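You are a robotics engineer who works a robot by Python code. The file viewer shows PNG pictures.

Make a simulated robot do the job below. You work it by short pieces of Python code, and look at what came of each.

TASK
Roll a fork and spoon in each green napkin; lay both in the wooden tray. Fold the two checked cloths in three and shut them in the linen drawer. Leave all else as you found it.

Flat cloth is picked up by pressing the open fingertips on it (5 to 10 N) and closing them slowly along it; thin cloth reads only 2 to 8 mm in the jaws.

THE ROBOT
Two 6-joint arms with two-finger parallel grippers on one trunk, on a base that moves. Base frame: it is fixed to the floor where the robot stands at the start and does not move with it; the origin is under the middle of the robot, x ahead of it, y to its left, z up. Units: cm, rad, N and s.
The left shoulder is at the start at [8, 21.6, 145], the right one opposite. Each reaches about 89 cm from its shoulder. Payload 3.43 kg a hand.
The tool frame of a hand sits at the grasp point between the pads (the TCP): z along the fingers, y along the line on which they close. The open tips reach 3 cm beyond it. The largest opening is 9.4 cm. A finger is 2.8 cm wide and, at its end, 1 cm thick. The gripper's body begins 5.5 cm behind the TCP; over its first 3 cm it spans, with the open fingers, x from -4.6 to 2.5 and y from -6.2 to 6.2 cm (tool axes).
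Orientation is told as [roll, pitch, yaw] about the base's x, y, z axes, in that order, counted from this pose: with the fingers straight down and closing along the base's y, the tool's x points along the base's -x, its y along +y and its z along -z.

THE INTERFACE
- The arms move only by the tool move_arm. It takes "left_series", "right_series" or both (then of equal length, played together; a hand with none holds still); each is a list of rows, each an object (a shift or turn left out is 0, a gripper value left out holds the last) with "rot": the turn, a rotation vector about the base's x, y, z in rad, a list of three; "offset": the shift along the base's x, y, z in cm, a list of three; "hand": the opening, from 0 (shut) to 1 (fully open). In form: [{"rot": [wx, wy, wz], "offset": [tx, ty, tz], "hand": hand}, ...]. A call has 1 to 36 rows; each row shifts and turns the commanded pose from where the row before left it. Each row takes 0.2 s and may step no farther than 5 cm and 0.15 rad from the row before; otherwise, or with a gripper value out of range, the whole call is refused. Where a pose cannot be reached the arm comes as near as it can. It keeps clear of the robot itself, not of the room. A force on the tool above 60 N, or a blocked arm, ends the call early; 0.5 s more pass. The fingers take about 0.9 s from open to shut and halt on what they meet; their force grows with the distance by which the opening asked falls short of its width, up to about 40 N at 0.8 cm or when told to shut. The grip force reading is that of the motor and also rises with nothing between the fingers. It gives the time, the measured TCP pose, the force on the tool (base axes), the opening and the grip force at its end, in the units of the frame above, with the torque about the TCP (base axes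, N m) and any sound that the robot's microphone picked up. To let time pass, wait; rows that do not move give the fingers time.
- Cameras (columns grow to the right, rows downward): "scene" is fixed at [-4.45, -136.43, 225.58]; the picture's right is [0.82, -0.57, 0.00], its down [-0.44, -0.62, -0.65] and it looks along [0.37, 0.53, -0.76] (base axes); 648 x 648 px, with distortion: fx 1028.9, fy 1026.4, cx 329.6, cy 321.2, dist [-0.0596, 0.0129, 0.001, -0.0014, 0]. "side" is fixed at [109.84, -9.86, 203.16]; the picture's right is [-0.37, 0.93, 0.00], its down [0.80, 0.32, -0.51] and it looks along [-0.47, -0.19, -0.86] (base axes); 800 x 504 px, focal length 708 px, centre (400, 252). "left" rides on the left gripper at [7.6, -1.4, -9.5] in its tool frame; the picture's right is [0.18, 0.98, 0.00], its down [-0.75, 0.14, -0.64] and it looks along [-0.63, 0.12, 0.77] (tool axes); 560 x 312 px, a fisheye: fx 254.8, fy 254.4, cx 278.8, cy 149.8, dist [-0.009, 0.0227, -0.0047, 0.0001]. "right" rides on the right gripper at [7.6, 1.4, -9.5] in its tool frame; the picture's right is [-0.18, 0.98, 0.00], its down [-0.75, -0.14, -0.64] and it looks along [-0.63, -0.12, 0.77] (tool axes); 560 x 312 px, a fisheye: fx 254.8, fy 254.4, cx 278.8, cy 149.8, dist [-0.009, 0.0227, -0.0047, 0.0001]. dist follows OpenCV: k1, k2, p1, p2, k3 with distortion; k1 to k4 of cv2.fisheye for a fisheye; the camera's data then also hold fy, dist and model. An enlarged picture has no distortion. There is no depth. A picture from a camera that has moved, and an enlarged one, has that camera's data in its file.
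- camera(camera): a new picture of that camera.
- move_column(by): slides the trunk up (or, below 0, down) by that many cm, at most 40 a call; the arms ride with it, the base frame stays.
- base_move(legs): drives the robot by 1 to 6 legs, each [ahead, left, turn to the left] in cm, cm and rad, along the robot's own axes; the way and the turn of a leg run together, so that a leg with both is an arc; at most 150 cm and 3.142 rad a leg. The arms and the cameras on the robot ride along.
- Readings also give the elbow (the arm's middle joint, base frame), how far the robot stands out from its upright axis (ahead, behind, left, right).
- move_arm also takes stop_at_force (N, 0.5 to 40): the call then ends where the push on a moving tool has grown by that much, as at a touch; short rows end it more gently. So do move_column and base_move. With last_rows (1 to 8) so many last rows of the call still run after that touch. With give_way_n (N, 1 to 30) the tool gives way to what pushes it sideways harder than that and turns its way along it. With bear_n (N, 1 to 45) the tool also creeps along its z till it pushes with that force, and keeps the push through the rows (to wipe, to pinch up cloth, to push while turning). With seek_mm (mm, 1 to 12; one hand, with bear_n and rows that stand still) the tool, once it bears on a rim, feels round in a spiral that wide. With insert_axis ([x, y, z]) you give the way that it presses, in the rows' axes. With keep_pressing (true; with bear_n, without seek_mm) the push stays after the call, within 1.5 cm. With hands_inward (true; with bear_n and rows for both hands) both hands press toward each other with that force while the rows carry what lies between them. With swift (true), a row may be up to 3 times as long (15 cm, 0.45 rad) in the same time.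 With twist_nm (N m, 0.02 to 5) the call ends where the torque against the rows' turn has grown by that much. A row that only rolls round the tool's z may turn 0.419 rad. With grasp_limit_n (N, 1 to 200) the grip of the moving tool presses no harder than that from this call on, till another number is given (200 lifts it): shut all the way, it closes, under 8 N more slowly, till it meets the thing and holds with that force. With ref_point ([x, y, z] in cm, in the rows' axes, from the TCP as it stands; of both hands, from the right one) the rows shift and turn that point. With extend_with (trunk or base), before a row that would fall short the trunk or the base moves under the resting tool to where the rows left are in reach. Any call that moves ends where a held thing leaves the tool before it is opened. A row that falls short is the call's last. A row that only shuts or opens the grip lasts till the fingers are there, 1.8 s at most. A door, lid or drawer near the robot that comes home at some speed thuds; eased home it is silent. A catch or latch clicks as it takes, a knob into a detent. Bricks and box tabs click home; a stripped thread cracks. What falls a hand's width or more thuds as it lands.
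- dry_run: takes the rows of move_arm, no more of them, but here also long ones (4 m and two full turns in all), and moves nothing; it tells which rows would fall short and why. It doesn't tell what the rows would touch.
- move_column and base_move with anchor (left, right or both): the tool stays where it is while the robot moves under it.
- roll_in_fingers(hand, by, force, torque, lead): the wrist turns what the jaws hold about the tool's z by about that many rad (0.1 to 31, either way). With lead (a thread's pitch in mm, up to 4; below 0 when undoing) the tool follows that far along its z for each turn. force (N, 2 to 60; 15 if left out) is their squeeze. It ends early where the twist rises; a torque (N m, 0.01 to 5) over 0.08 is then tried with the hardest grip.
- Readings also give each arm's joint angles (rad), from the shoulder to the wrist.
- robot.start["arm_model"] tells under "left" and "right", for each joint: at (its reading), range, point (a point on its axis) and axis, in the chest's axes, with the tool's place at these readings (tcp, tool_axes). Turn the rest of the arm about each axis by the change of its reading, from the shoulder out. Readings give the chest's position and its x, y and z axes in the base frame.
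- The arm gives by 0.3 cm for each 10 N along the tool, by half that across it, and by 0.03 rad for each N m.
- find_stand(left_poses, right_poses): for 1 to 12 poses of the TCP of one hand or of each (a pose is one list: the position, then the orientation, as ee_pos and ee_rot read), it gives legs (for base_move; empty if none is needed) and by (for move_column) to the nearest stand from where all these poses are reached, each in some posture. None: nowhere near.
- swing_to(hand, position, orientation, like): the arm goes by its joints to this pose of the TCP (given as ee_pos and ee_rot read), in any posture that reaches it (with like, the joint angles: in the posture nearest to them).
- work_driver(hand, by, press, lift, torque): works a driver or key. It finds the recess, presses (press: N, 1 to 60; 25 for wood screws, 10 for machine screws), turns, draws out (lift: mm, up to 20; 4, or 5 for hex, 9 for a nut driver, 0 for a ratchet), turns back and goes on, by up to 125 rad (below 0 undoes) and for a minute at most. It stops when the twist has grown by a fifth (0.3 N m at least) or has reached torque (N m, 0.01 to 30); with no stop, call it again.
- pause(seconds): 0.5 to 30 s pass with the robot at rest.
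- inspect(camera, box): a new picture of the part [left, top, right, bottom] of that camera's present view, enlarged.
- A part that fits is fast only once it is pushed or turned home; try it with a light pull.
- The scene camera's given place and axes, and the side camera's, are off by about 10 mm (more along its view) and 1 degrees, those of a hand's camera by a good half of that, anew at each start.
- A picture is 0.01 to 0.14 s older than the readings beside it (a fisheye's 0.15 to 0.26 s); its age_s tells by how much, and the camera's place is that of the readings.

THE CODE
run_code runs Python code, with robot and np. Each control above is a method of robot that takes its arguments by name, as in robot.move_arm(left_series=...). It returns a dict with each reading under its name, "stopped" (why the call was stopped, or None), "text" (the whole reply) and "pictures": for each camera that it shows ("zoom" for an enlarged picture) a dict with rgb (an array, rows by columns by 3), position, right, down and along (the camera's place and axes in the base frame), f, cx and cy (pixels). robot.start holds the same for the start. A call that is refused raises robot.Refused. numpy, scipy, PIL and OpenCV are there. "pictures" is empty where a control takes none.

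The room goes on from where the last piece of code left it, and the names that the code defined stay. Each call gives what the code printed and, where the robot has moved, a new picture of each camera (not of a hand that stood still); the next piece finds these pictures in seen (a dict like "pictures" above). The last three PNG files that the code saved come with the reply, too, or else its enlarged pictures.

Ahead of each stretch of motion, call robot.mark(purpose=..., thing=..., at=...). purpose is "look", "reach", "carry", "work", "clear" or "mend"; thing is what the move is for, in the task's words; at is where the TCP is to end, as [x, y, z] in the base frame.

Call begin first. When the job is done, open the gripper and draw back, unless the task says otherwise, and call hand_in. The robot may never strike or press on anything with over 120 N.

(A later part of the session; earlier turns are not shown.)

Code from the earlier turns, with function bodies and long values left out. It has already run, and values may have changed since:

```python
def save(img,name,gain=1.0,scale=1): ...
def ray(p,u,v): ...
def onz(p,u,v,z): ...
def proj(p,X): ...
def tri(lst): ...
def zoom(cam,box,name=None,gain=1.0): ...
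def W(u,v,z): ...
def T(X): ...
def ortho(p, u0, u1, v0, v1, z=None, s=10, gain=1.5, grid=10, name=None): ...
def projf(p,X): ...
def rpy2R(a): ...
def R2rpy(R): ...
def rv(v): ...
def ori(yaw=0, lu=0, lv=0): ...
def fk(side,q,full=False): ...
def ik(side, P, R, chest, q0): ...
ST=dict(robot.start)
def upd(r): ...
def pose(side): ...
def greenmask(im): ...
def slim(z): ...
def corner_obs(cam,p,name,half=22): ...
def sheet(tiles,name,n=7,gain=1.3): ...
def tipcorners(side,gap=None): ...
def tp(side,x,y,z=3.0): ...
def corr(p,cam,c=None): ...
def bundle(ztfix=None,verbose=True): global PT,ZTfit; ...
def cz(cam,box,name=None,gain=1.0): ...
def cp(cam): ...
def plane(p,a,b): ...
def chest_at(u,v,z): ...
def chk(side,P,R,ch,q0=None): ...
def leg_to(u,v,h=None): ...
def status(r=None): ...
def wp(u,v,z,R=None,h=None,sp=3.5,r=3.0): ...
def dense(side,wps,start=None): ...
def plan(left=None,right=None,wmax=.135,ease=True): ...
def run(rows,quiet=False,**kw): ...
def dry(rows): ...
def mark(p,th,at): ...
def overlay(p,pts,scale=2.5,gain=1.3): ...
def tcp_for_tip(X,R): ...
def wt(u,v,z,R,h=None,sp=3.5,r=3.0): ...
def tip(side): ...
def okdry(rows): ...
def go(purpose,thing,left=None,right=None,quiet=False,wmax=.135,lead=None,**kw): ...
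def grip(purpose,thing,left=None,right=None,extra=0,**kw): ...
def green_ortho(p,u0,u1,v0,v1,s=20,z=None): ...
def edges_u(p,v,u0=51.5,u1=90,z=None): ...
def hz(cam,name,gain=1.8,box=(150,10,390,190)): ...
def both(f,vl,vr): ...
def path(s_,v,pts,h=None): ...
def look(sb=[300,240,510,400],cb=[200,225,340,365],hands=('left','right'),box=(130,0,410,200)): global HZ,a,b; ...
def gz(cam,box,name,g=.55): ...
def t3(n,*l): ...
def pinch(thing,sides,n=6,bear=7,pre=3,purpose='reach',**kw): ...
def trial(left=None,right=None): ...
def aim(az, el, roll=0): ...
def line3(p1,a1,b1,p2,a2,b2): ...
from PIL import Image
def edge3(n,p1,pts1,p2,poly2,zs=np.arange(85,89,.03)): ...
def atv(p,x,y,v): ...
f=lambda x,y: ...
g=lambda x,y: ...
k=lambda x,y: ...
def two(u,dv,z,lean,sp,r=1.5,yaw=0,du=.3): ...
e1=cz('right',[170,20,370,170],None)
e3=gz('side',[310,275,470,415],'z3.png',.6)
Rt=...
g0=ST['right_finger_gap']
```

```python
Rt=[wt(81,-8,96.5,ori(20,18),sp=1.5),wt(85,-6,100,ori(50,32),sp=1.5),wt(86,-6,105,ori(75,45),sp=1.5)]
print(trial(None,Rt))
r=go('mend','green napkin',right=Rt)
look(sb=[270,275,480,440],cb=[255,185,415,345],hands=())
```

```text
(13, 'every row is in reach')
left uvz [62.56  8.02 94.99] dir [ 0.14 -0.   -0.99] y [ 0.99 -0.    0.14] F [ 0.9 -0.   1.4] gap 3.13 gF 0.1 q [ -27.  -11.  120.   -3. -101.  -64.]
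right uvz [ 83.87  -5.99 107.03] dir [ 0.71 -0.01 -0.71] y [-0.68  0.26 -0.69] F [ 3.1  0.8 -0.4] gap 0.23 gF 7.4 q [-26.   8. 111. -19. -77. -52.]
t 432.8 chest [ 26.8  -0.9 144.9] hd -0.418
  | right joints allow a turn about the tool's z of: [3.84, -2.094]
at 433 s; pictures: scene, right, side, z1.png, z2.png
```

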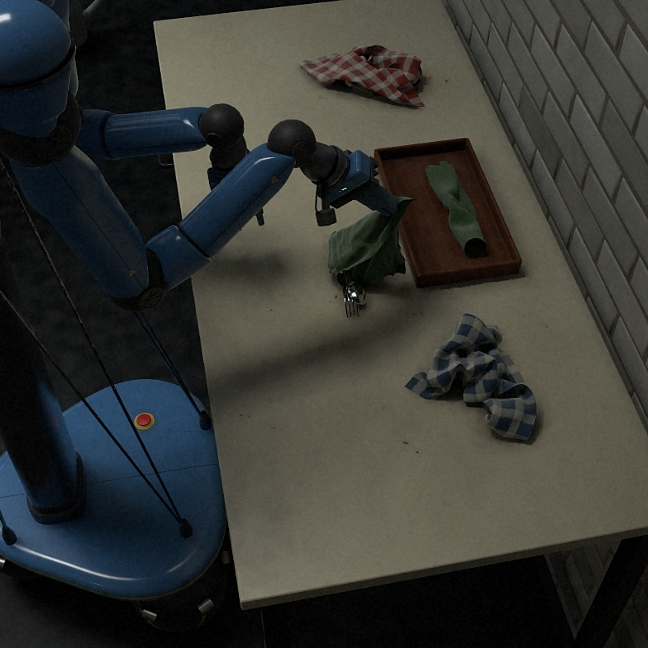

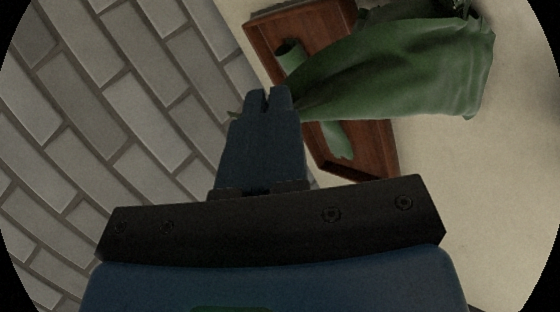

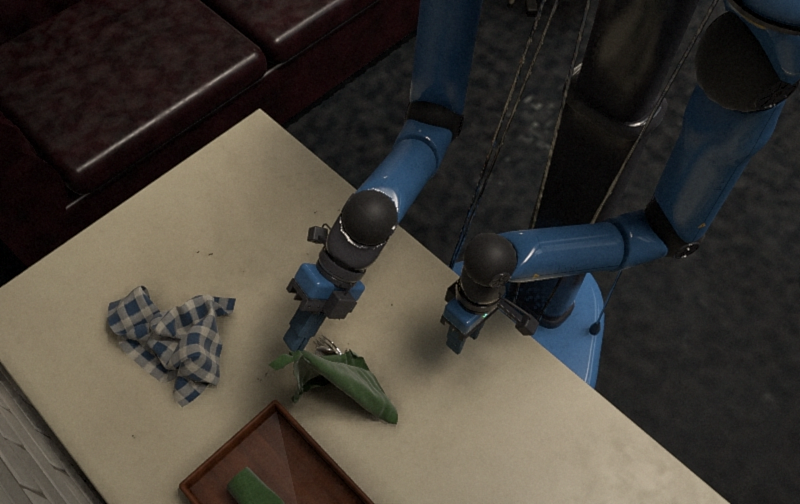

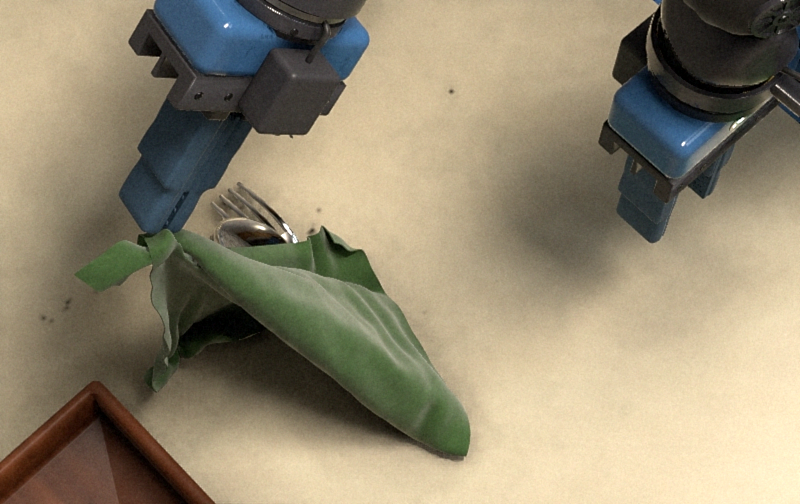

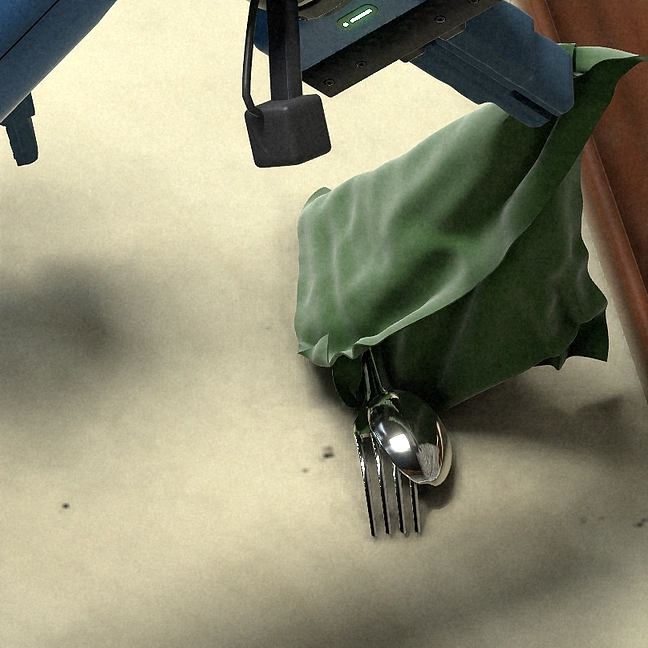

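```python
Rt=[wt(86.5,-2,109,ori(85,53),sp=1.4),wt(86.5,2,115,ori(95,62),sp=1.4),wt(84.5,2,124,ori(100,72),sp=1.8)]
print(trial(None,Rt))
r=go('mend','green napkin',right=Rt)
r=upd(robot.pause(seconds=1.2))
look(sb=[250,275,460,450],cb=[255,85,495,325],hands=())
```

```text
(15, 'every row is in reach')
left uvz [62.56  8.03 94.99] dir [ 0.14 -0.   -0.99] y [ 0.99 -0.    0.14] F [ 1.  -0.1  1.4] gap 3.13 gF 0.0 q [ -27.  -11.  120.   -3. -101.  -64.]
right uvz [ 81.58   2.02 124.93] dir [ 0.95  0.   -0.31] y [-0.3  -0.17 -0.94] F [2.8 1.7 1.4] gap 0.23 gF 7.0 q [-42.  14. 123. -41. -75. -72.]
t 436.4 chest [ 26.8  -0.9 144.9] hd -0.418
  | right joints allow a turn about the tool's z of: [4.189, -1.745]
at 439 s; pictures: scene, right, side, z1.png, z2.png
```

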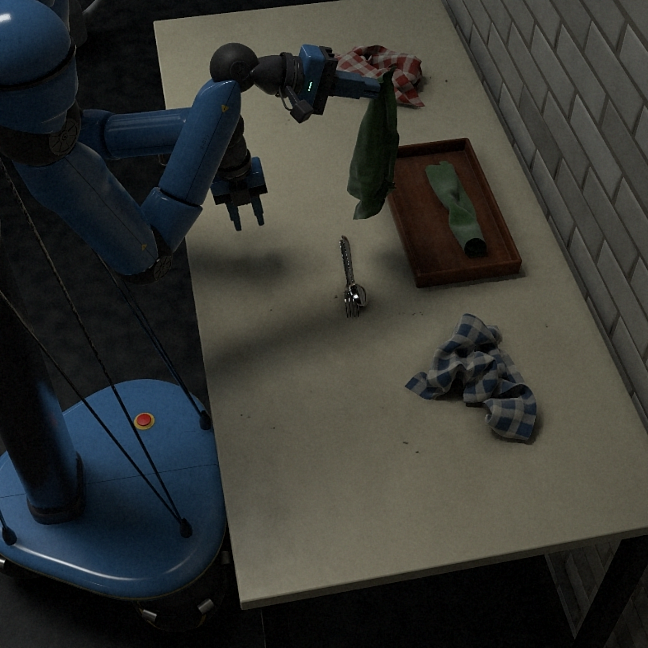

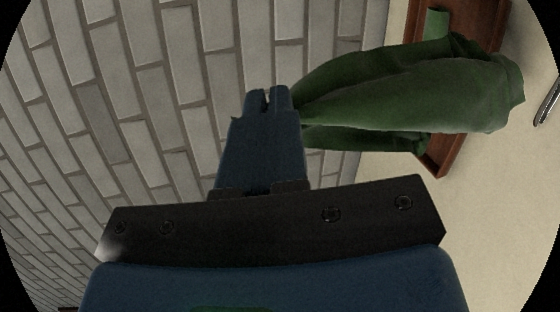

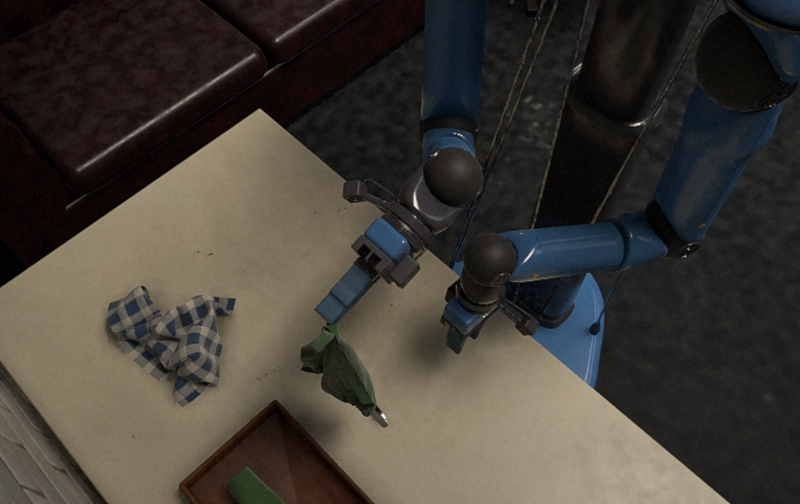

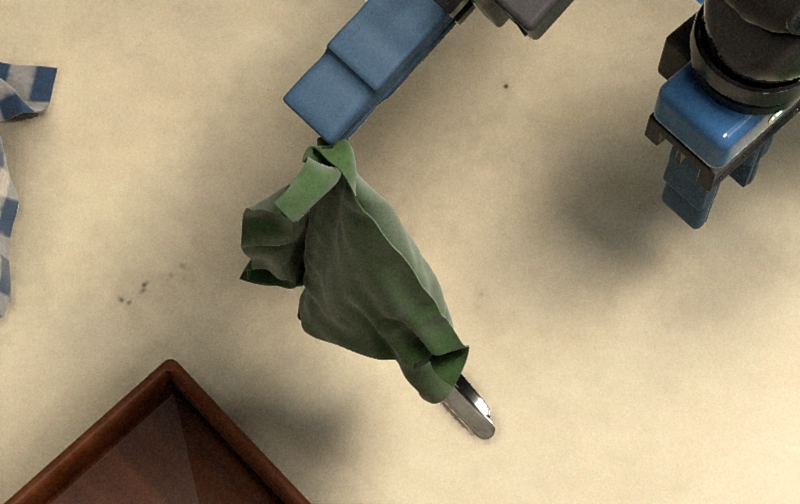

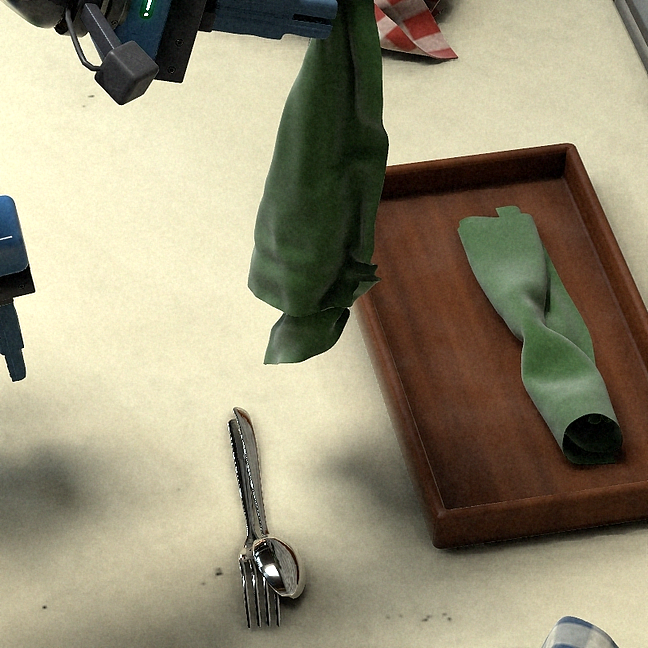

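```python
a=gz('side',[290,315,395,425],'z1.png',.55)
b=gz('scene',[300,65,440,225],'z2.png',.45)
c=gz('right',[270,10,540,180],'z3.png',.5)
```

```text
at 439 s; pictures: z1.png, z2.png, z3.png
```

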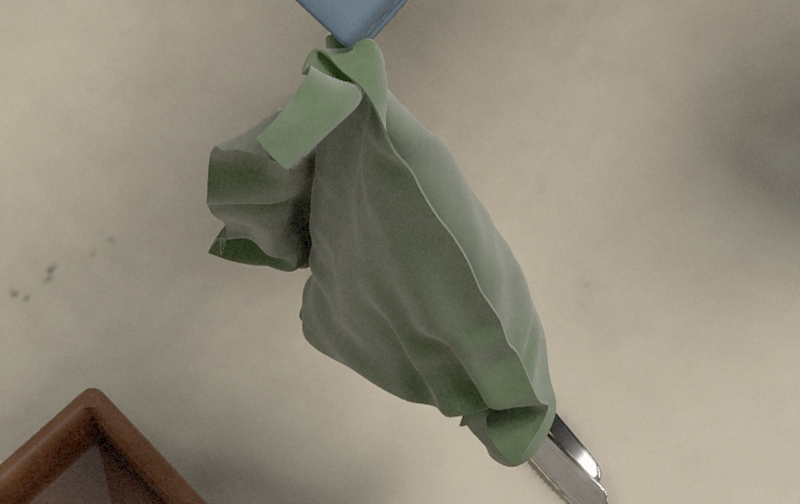

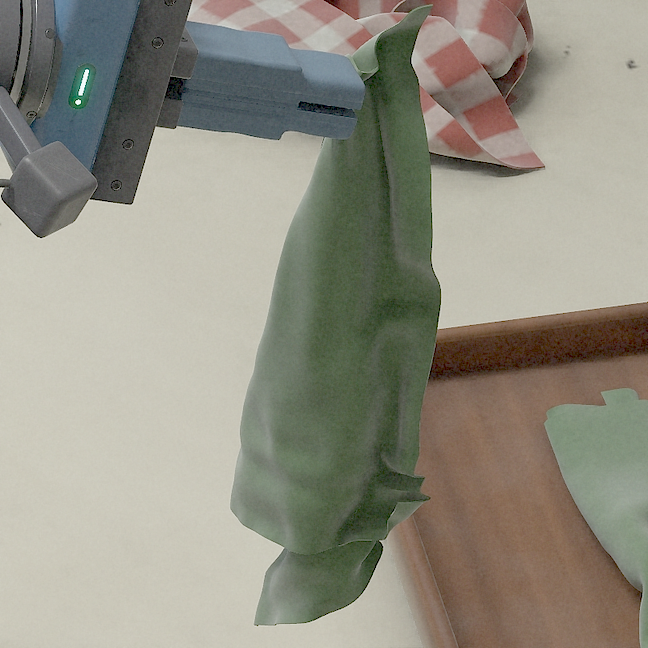

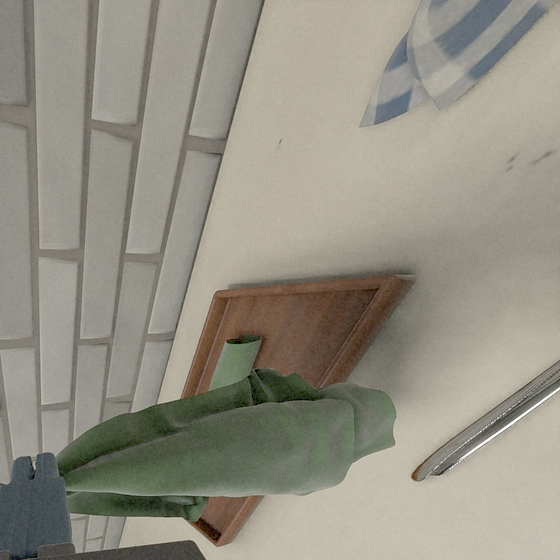

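```python
t3('C2?',(a,209,252),(b,429,497))
t3('C2 b?',(a,222,232),(b,424,478))
t3('C1 tip',(a,286,168),(b,430,7))
t3('C1 tip2',(a,257,138),(b,430,7))
t3('bottom',(b,255,626),(c,392,447))
t3('left lobe',(a,515,465),(c,205,515))
t3('left lobe2',(a,545,405),(c,190,518))
t3('kink',(a,212,150),(b,440,290))
print(tip('right'))
```

```text
C2? [ 87.8  -2.  105.5] [0.09, 0.09]
C2 b? [ 87.4  -1.8 106.6] [0.06, 0.06]
C1 tip [ 88.4   5.2 125.5] [0.01, 0.01]
C1 tip2 [ 88.3   4.4 126. ] [0.16, 0.16]
bottom [81.6  3.3 94. ] [0.13, 0.13]
left lobe [ 85.6  10.2 106.3] [0.37, 0.37]
left lobe2 [ 84.7   9.8 108.9] [0.2, 0.2]
kink [ 87.7  -0.5 115.7] [0.23, 0.23]
[ 84.47194783   1.99185909 123.97047877]
at 439 s; pictures: none, as the robot has not moved
```

```python
L=[wt(68,14,99,ori(-60,30),h=.4,r=4),wt(78,15,108.5,aim(-30,18),h=.45)]
print(trial(L))
r=go('mend','green napkin',left=L)
r=upd(robot.pause(seconds=.6))
d_=cz('left',[150,0,400,200],None); save((255*(d_['rgb']/255)**.5)[::-1,::-1],'z3.png',1)
Image.open('z3.png').resize((1000,1000)).save('z3.png')
a=gz('side',[320,340,400,425],'z1.png',.55)
```

```text
(14, 'every row is in reach')
left uvz [ 75.52  16.43 109.46] dir [ 0.82 -0.48 -0.31] y [ 0.5   0.86 -0.01] F [-1.6  0.2  2. ] gap 4.21 gF 0.0 q [ 13. -17. 125.  52. -56. -51.]
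right uvz [ 81.64   1.99 124.88] dir [ 0.95  0.   -0.31] y [-0.3  -0.17 -0.94] F [2.7 1.6 1.3] gap 0.23 gF 7.8 q [-42.  14. 123. -41. -75. -72.]
t 441.7 chest [ 26.9  -0.9 144.9] hd -0.418
  | left joints allow a turn about the tool's z of: [2.094, -3.84]
at 442 s; pictures: scene, left, side, z3.png, z1.png
```

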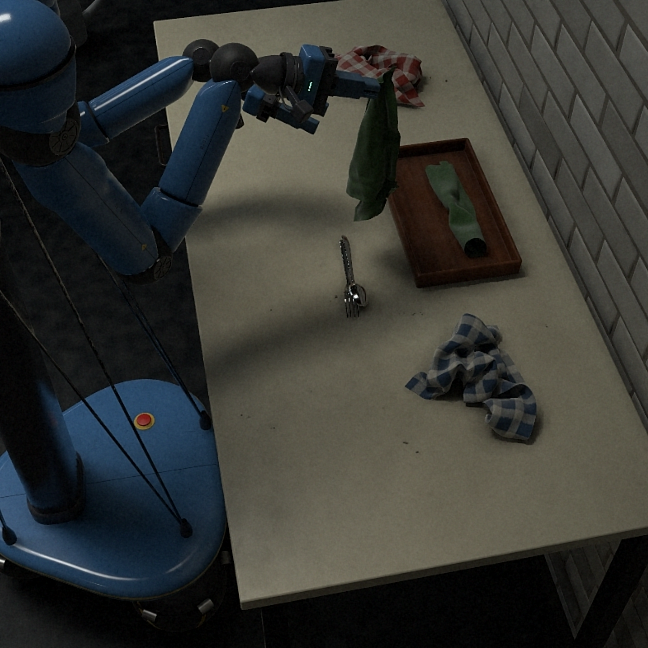

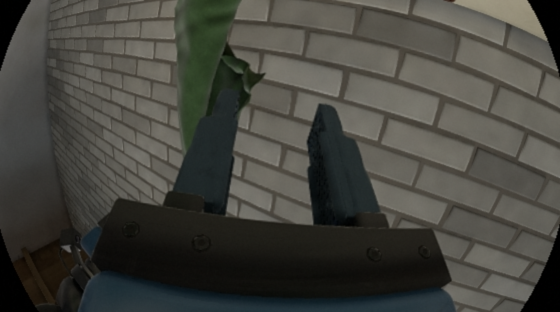

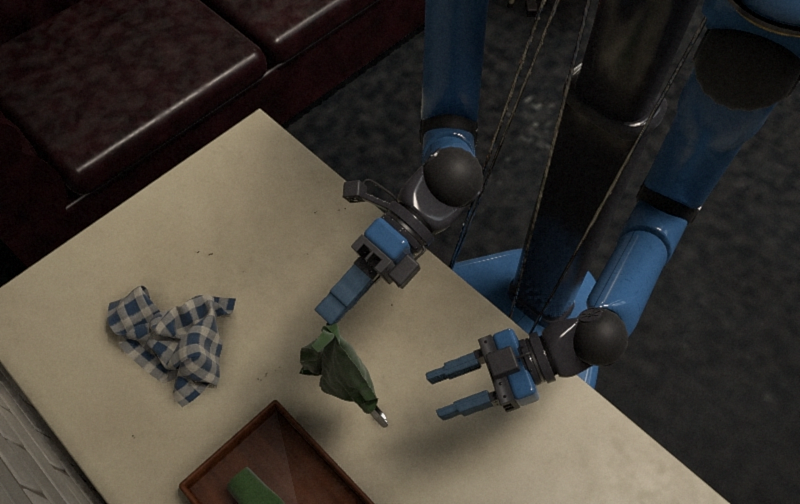

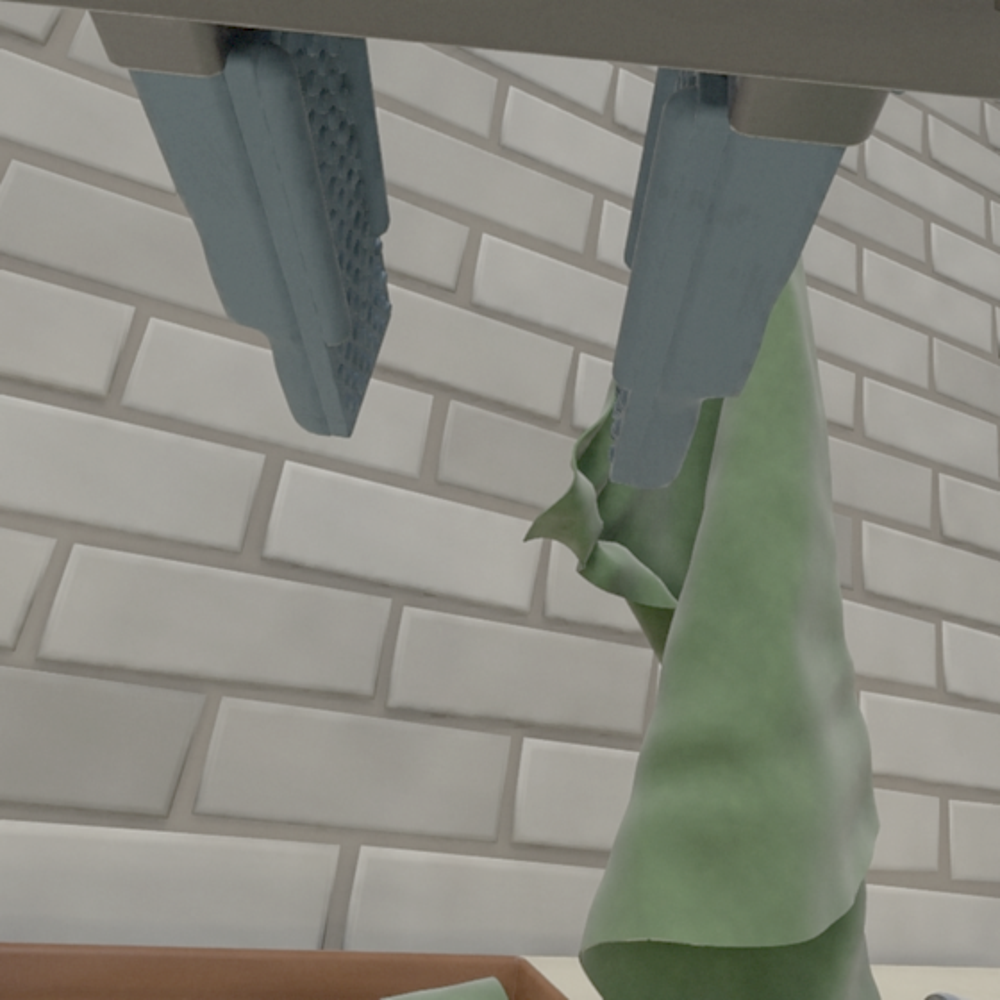

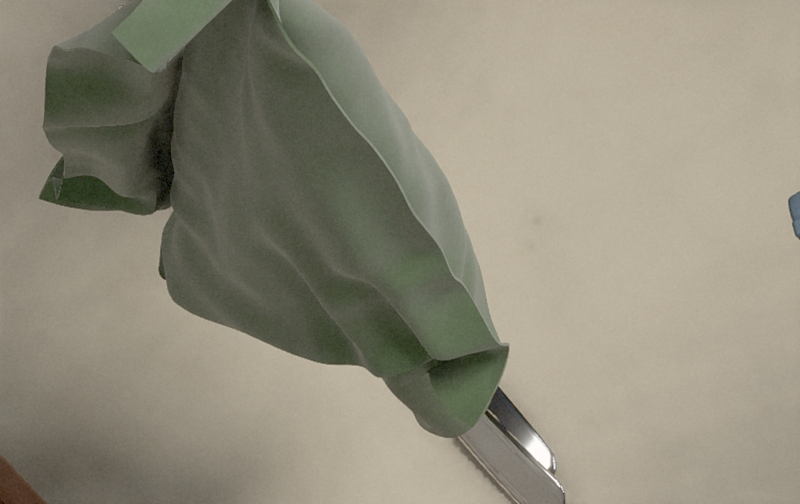

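```python
m=lambda x,y:(559.5-x*.56,559.5-y*.56)
for n,p in[('tip',(525,541)),('k1',(582,570)),('k2',(575,460)),('k3',(675,607))]:
    for q in[(450,436),(508,346),(430,362),(385,378)]:
        X,e=tri([(d_,*m(*p)),(a,*q)]); print(n,q,T(X).round(1),e)
for az in(-60,-75): print(trial([wt(81,16,108.5,aim(az*.8,18)),wt(85,9,107.5,aim(az,18))]))
```

```text
tip (450, 436) [ 85.6   9.8 106.9] [0.11, 0.11]
tip (508, 346) [ 83.6  10.  107.1] [0.72, 0.72]
tip (430, 362) [ 85.3   9.  107.2] [0.76, 0.76]
tip (385, 378) [ 86.2   8.6 107.3] [0.71, 0.71]
k1 (450, 436) [ 85.1   9.  106.3] [0.8, 0.8]
k1 (508, 346) [ 83.2   9.2 106.4] [0.09, 0.09]
k1 (430, 362) [ 84.7   8.2 106.5] [0.08, 0.08]
k1 (385, 378) [ 85.7   7.7 106.6] [0.01, 0.01]
k2 (450, 436) [ 85.5   9.6 109. ] [0.97, 0.97]
k2 (508, 346) [ 83.6   9.8 109. ] [0.08, 0.08]
k2 (430, 362) [ 85.2   8.8 109.3] [0.11, 0.11]
k2 (385, 378) [ 86.2   8.4 109.5] [0.21, 0.21]
k3 (450, 436) [ 84.1   8.  105.4] [1.89, 1.89]
k3 (508, 346) [ 82.3   8.2 105.6] [0.91, 0.91]
k3 (430, 362) [ 83.9   7.1 105.7] [1.01, 1.01]
k3 (385, 378) [ 84.8   6.5 105.7] [1.15, 1.15]
(6, 'every row is in reach')
(8, 'every row is in reach')
at 442 s; pictures: scene, side
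```

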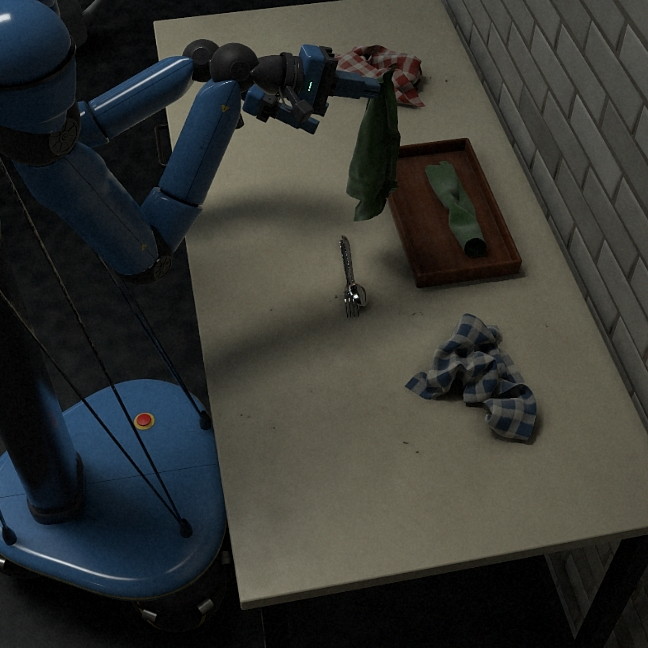

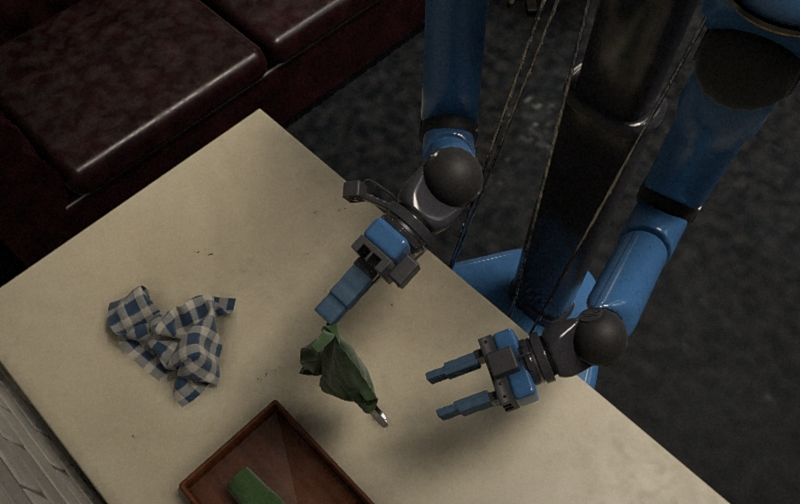

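```python
L=[wt(83.3,14.5,109.3,aim(-72,18),h=.55,r=2,sp=2.5),wt(84.6,7.7,107.2,aim(-78,18),h=.55,sp=1.4)]
r=go('mend','green napkin',left=L)
r=upd(robot.pause(seconds=.6))
d_=cz('left',[150,0,400,200],None); save((255*(d_['rgb']/255)**.5)[::-1,::-1],'z3.png',1)
a=gz('side',[320,340,420,440],'z1.png',.55)
```

```text
left uvz [ 84.    10.49 108.08] dir [ 0.2  -0.93 -0.31] y [ 0.98  0.21 -0.  ] F [-1.7  0.8  1.8] gap 5.22 gF 0.0 q [ 11.  17.  85.  72. -93. -78.]
right uvz [ 81.63   1.99 124.89] dir [ 0.95  0.   -0.31] y [-0.3  -0.17 -0.94] F [4.2 1.5 3.7] gap 0.23 gF 7.6 q [-42.  14. 123. -41. -75. -72.]
t 445.2 chest [ 26.8  -0.9 144.9] hd -0.418
  | left joints allow a turn about the tool's z of: [1.571, -4.363]
at 446 s; pictures: scene, left, side, z3.png, z1.png
```

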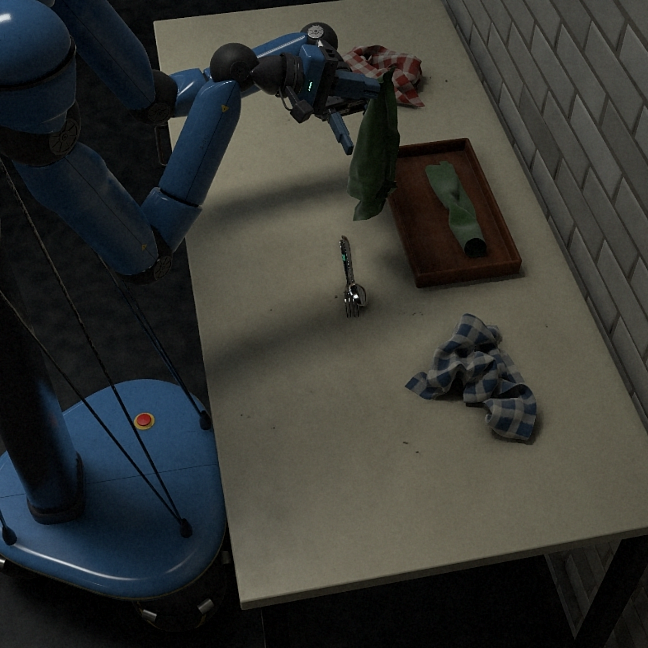

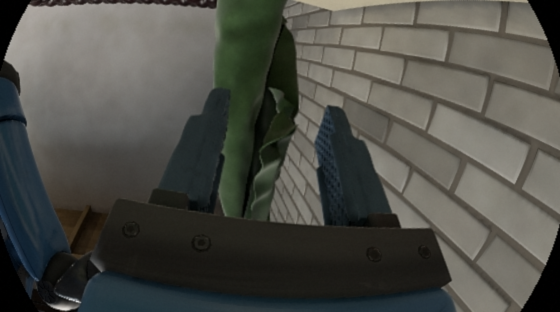

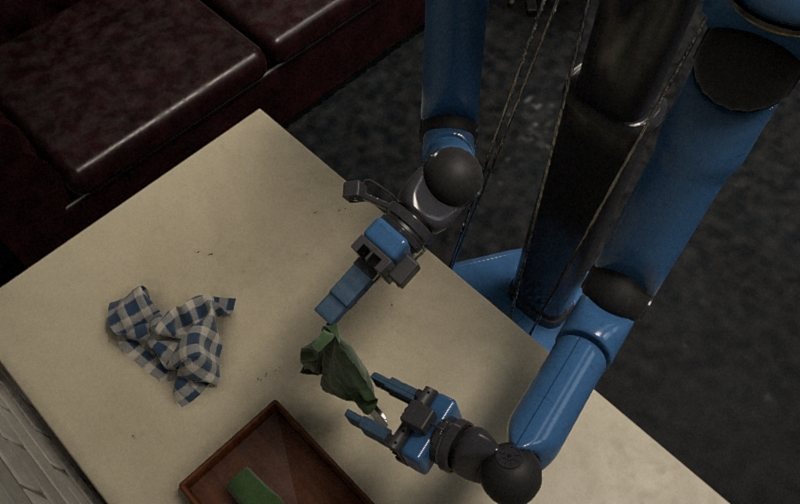

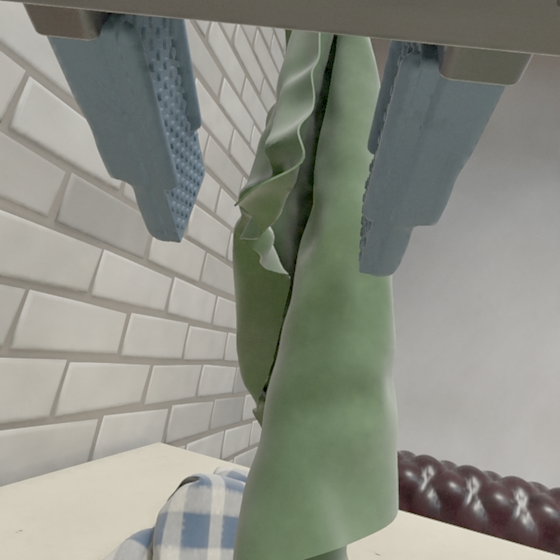

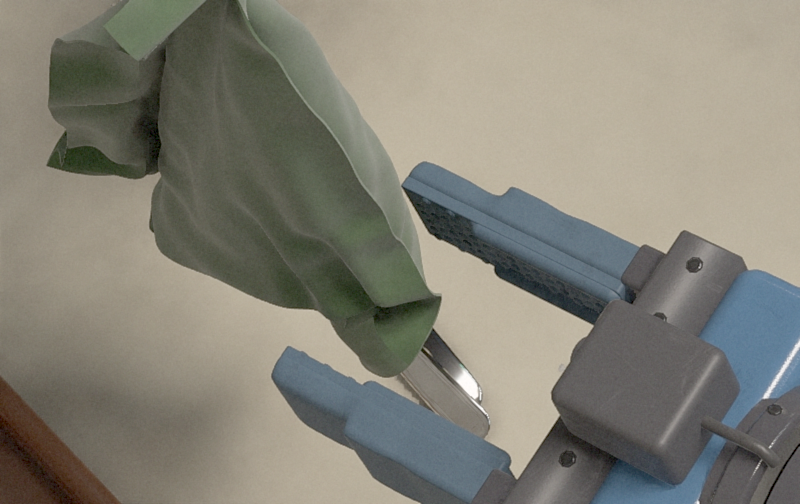

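```python
for z in(103,105,107,109): print(z,[T(onz(a,x,y,z)).round(1) for x,y in[(390,170),(408,215),(422,265)]])
print('corner',[T(onz(a,x,y,107)).round(1) for x,y in[(440,297),(390,376),(372,308)]])
P,R=pose('left'); print([T(P+R@np.array([sx,sy,3])).round(1) for sx in(-1.4,1.4) for sy in(-2.6,0,2.6)])
```

```text
103 [array([ 80.8,   4.5, 103. ]), array([ 81.4,   5.8, 103. ]), array([ 82.2,   7.2, 103. ])]
105 [array([ 81.3,   5.1, 105. ]), array([ 81.9,   6.4, 105. ]), array([ 82.6,   7.8, 105. ])]
107 [array([ 81.8,   5.7, 107. ]), array([ 82.3,   7. , 107. ]), array([ 83. ,   8.3, 107. ])]
109 [array([ 82.2,   6.3, 109. ]), array([ 82.8,   7.6, 109. ]), array([ 83.5,   8.9, 109. ])]
corner [array([ 83.3,   9.3, 107. ]), array([ 85.8,  10. , 107. ]), array([ 84.9,   8.2, 107. ])]
[array([ 82.2,   6.7, 108.6]), array([ 84.7,   7.3, 108.6]), array([ 87.3,   7.8, 108.6]), array([ 82. ,   7.6, 105.9]), array([ 84.5,   8.1, 105.9]), array([ 87.1,   8.6, 105.9])]
at 446 s; pictures: none, as the robot has not moved
```

```python
r=go('mend','green napkin',left=[wt(84.6,8.15,107.3,aim(-78,18),h=.3,sp=.5)],quiet=True)
r=grip('mend','green napkin',left=0,extra=1,grasp_limit_n=15)
d_=cz('left',[150,0,400,200],None); save((255*(d_['rgb']/255)**.5)[::-1,::-1],'z3.png',1)
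a=gz('side',[300,320,420,440],'z1.png',.55)
```

```text
left uvz [ 84.04  10.96 108.22] dir [ 0.2  -0.93 -0.3 ] y [0.98 0.21 0.  ] F [-2.   0.4  1.3] gap 0.21 gF 16.9 q [ 12.  17.  85.  73. -93. -78.]
right uvz [ 81.63   1.99 124.89] dir [ 0.95  0.   -0.31] y [-0.3  -0.17 -0.94] F [4.  1.5 3.7] gap 0.23 gF 7.1 q [-42.  14. 123. -41. -75. -72.]
t 449.5 chest [ 26.8  -0.9 144.9] hd -0.418
  | left_mean force: [-1.46, 1.08, 1.9]
  | right_mean force: [4.34, -0.23, 3.66]
  | left joints allow a turn about the tool's z of: [1.571, -4.363]
at 450 s; pictures: scene, left, side, z3.png, z1.png
```

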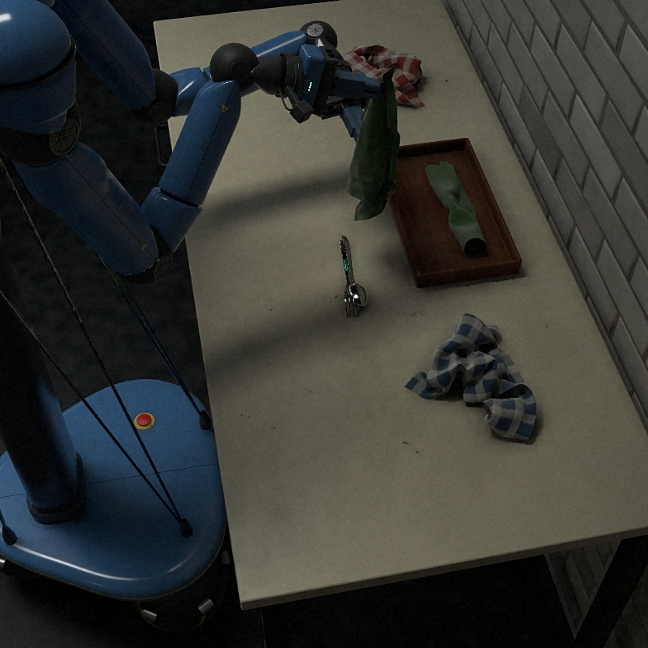

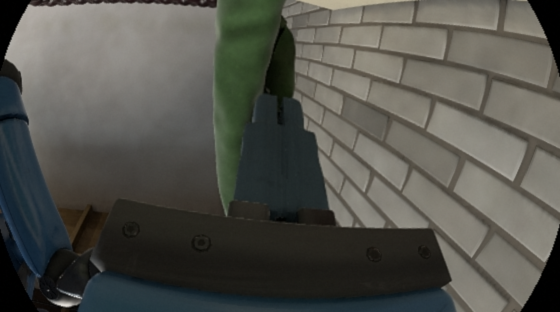

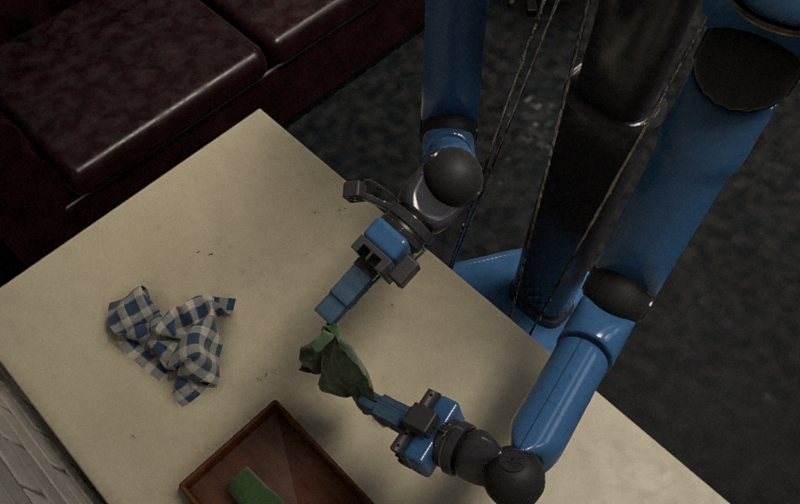

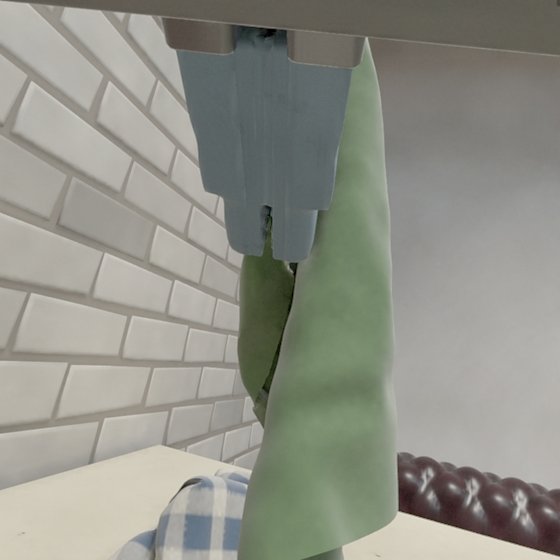

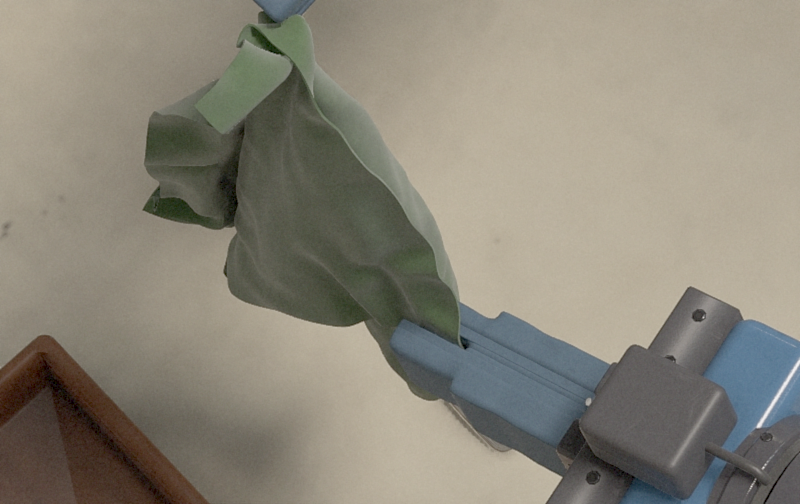

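```python
Pr=[(84,0.5,124),(83.5,-1.5,123),(83.5,-3.5,118.5)]
Dl=[(0,11.3,-14),(0,16.2,-8),(0,18.6,0)]
from scipy.spatial.transform import Rotation as _R, Slerp as _S
def rmix(A,B,t): return _S([0,1],_R.from_matrix([A,B]))(t).as_matrix()
Ra=pose('left')[1]; Rb=ori(-90,66)
L=[wt(*(np.array(p)+d),rmix(Ra,Rb,t),sp=2.2,r=3) for p,d,t in zip(Pr,Dl,(.33,.66,1))]
Rt=[wt(*p,R,sp=2.2,r=2) for p,R in zip(Pr,[ori(97,72),ori(94,70),ori(90,66)])]
print(trial(L,Rt))
r=go('mend','green napkin',left=L,right=Rt,lead='left')
r=upd(robot.pause(seconds=1.0))
a=gz('side',[250,270,470,440],'z1.png',.6)
b=gz('scene',[290,60,470,260],'z2.png',.5)
```

```text
(13, 'every row is in reach')
left uvz [ 80.73  15.08 119.75] dir [ 0.91 -0.   -0.41] y [ 0.41 -0.    0.91] F [-0.7 -0.1  2.3] gap 0.21 gF 16.7 q [-11.  -2. 136. -11. -69. -81.]
right uvz [ 80.76  -3.48 119.73] dir [ 0.91  0.   -0.41] y [-0.41 -0.   -0.91] F [ 3.4  2.2 -0.5] gap 0.23 gF 7.1 q [-35.   6. 127. -33. -74. -65.]
t 452.6 chest [ 26.8  -0.9 144.9] hd -0.418
  | left joints allow a turn about the tool's z of: [1.571, -4.363]
  | right joints allow a turn about the tool's z of: [4.014, -1.745]
at 454 s; pictures: scene, right, left, side, z1.png, z2.png
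```

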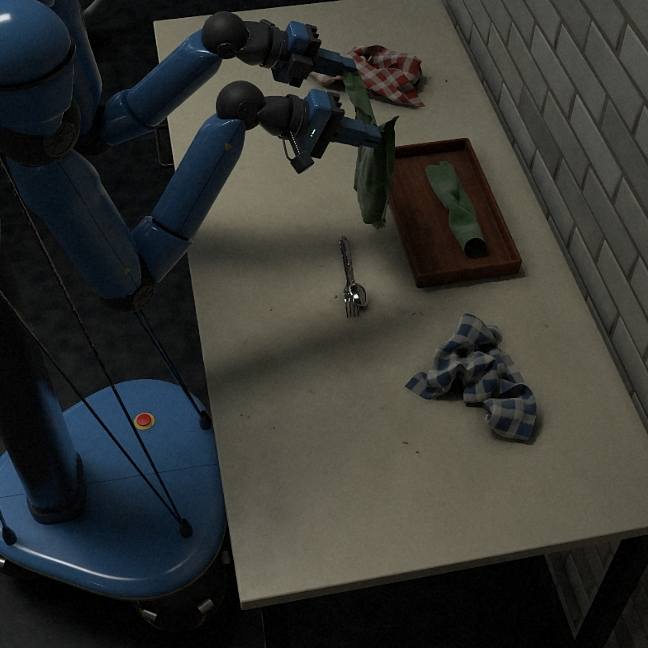

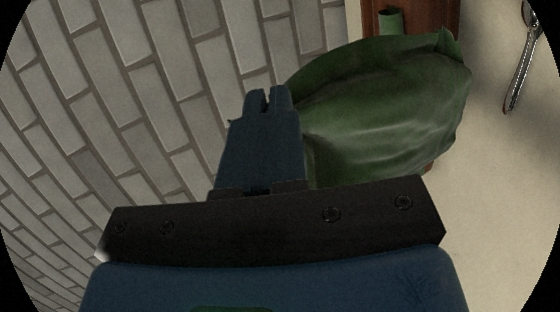

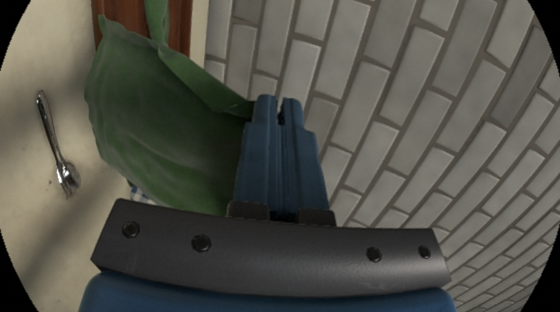

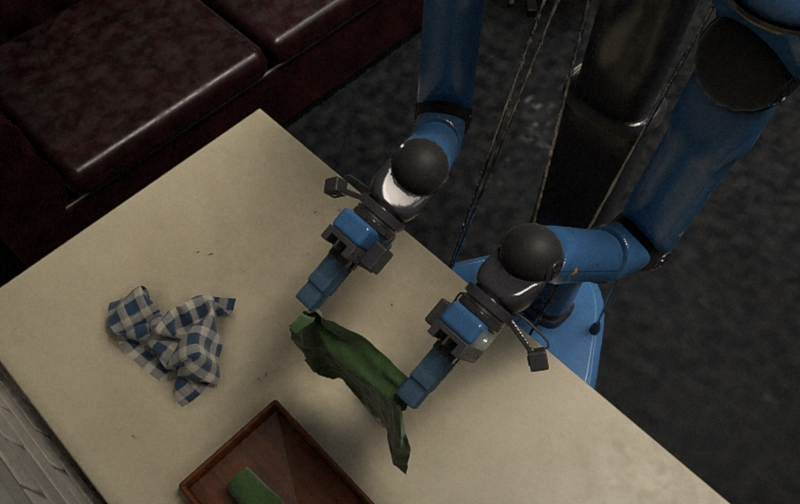

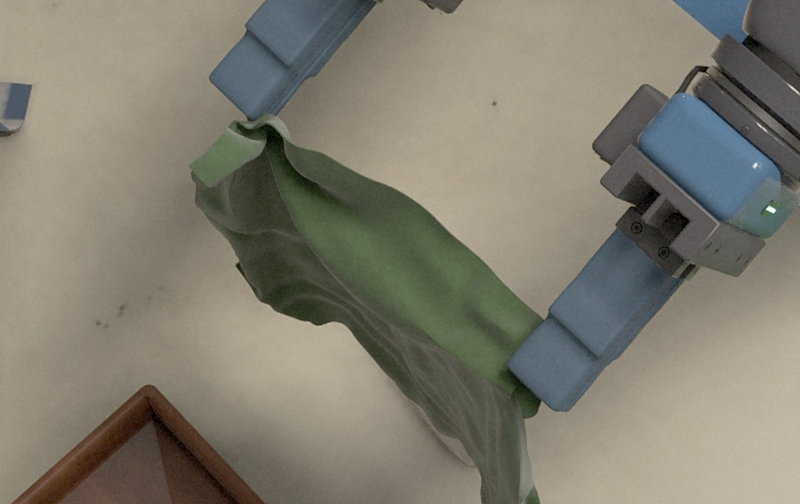

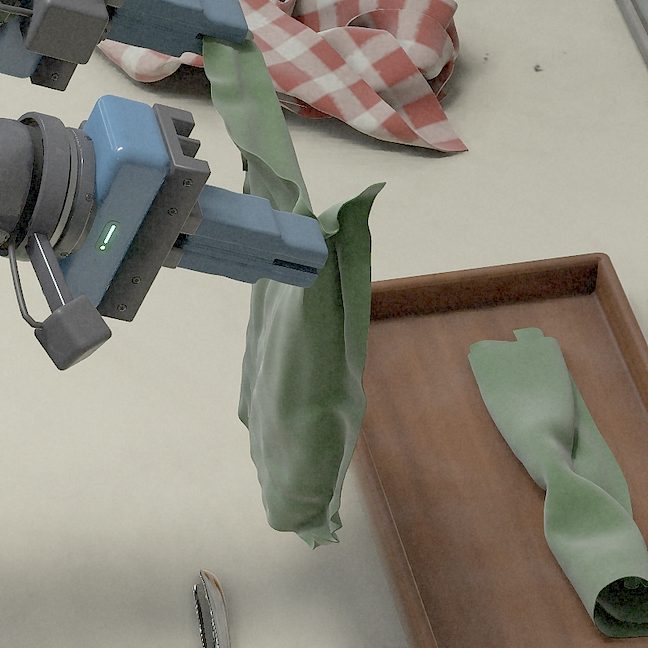

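```python
pl=cp('left');pr=cp('right');ps=cp('side')
t3('C3',(ps,406,473),(pl,100,15))
t3('C2',(b,316,547),(a,237,265))
t3('C2b',(b,338,540),(pr,445,27))
t3('C1',(b,384,183),(a,210,187))
t3('edge kink',(b,366,400),(a,195,200))
c=gz('right',[270,10,490,200],'z3.png',.5)
d_=gz('left',[70,0,280,210],'z1.png',.5)
```

```text
C3 [86.  17.6 97.2] [0.0, 0.0]
C2 [84.6 -5.1 99.2] [0.62, 0.62]
C2b [85.2 -5.1 99.6] [0.06, 0.06]
C1 [ 87.6  -0.7 120.1] [0.06, 0.06]
edge kink [ 86.3  -5.1 109.7] [0.08, 0.08]
at 454 s; pictures: z3.png, z1.png
```

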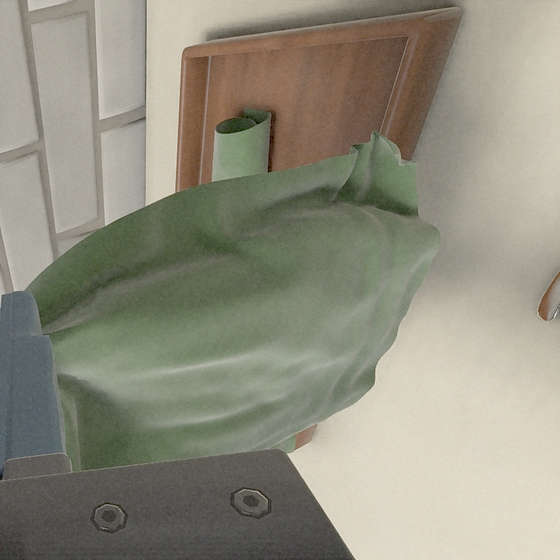

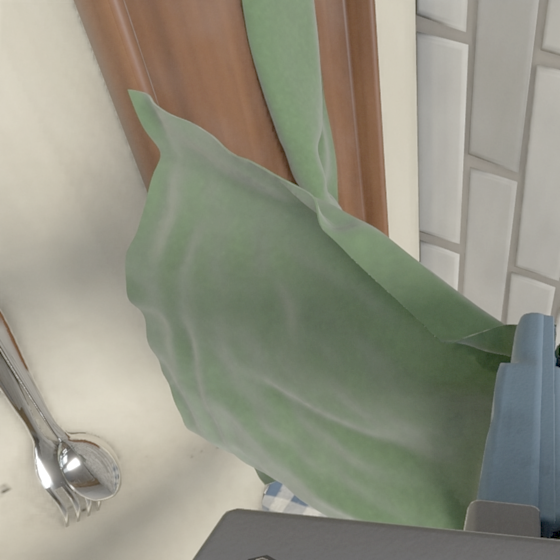

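```python
mark('mend','green napkin',W(83.5,17.4,119.7))
r=upd(robot.base_move(legs=[leg_to(29.3,20)])); status(r)
tl,tr=tip('left'),tip('right'); print(tl,tr)
r=upd(robot.pause(seconds=.8))
vl,vr=tl[1]+.15,tr[1]-.15
pts=[(86.5,110,60,2.5),(85.3,107,56,2.0),(80.3,104.2,51,2.2),(70,94,34,2.6),(63,87.2,18,2.2),(61.2,86.2,14,1.2)]
L=[wt(u,vl,z,ori(-90,l),sp=sp,r=2) for u,z,l,sp in pts]
Rt=[wt(u,vr,z,ori(90,l),sp=sp,r=2) for u,z,l,sp in pts]
print(trial(L,Rt))
r=go('mend','green napkin',left=L,right=Rt)
look(sb=[380,370,620,504],cb=[215,115,375,255])
```

```text
left uvz [ 82.85  35.71 119.8 ] dir [ 0.91  0.02 -0.41] y [ 0.41 -0.    0.91] F [-2.5  1.1  3.8] gap 0.21 gF 16.4 q [-12.  -2. 136. -12. -70. -81.]
right uvz [ 83.07  17.09 119.76] dir [ 0.91  0.01 -0.41] y [-0.41 -0.   -0.91] F [2.9 3.1 1.3] gap 0.23 gF 7.9 q [-35.   6. 127. -32. -74. -65.]
t 456.2 chest [ 29.1  19.3 144.9] hd -0.408
[ 85.58639171  35.7651843  118.56635855] [ 85.80212691  17.11934893 118.52906355]
(20, 'every row is in reach')
left uvz [60.43 35.89 89.11] dir [ 0.24  0.   -0.97] y [0.97 0.   0.24] F [1.3 0.9 0.1] gap 0.21 gF 17.3 q [-17. -26. 120.  -4. -80. -73.]
right uvz [60.37 16.86 89.08] dir [ 0.24  0.   -0.97] y [-0.97  0.01 -0.24] F [3.2 1.3 3.4] gap 0.23 gF 7.7 q [-45. -15. 112. -10. -87. -45.]
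t 462.5 chest [ 29.1  19.7 144.9] hd -0.408
  | left joints allow a turn about the tool's z of: [1.745, -4.189]
  | right joints allow a turn about the tool's z of: [3.665, -2.094]
at 463 s; pictures: scene, right, left, side, z3.png, z1.png, z2.png
```

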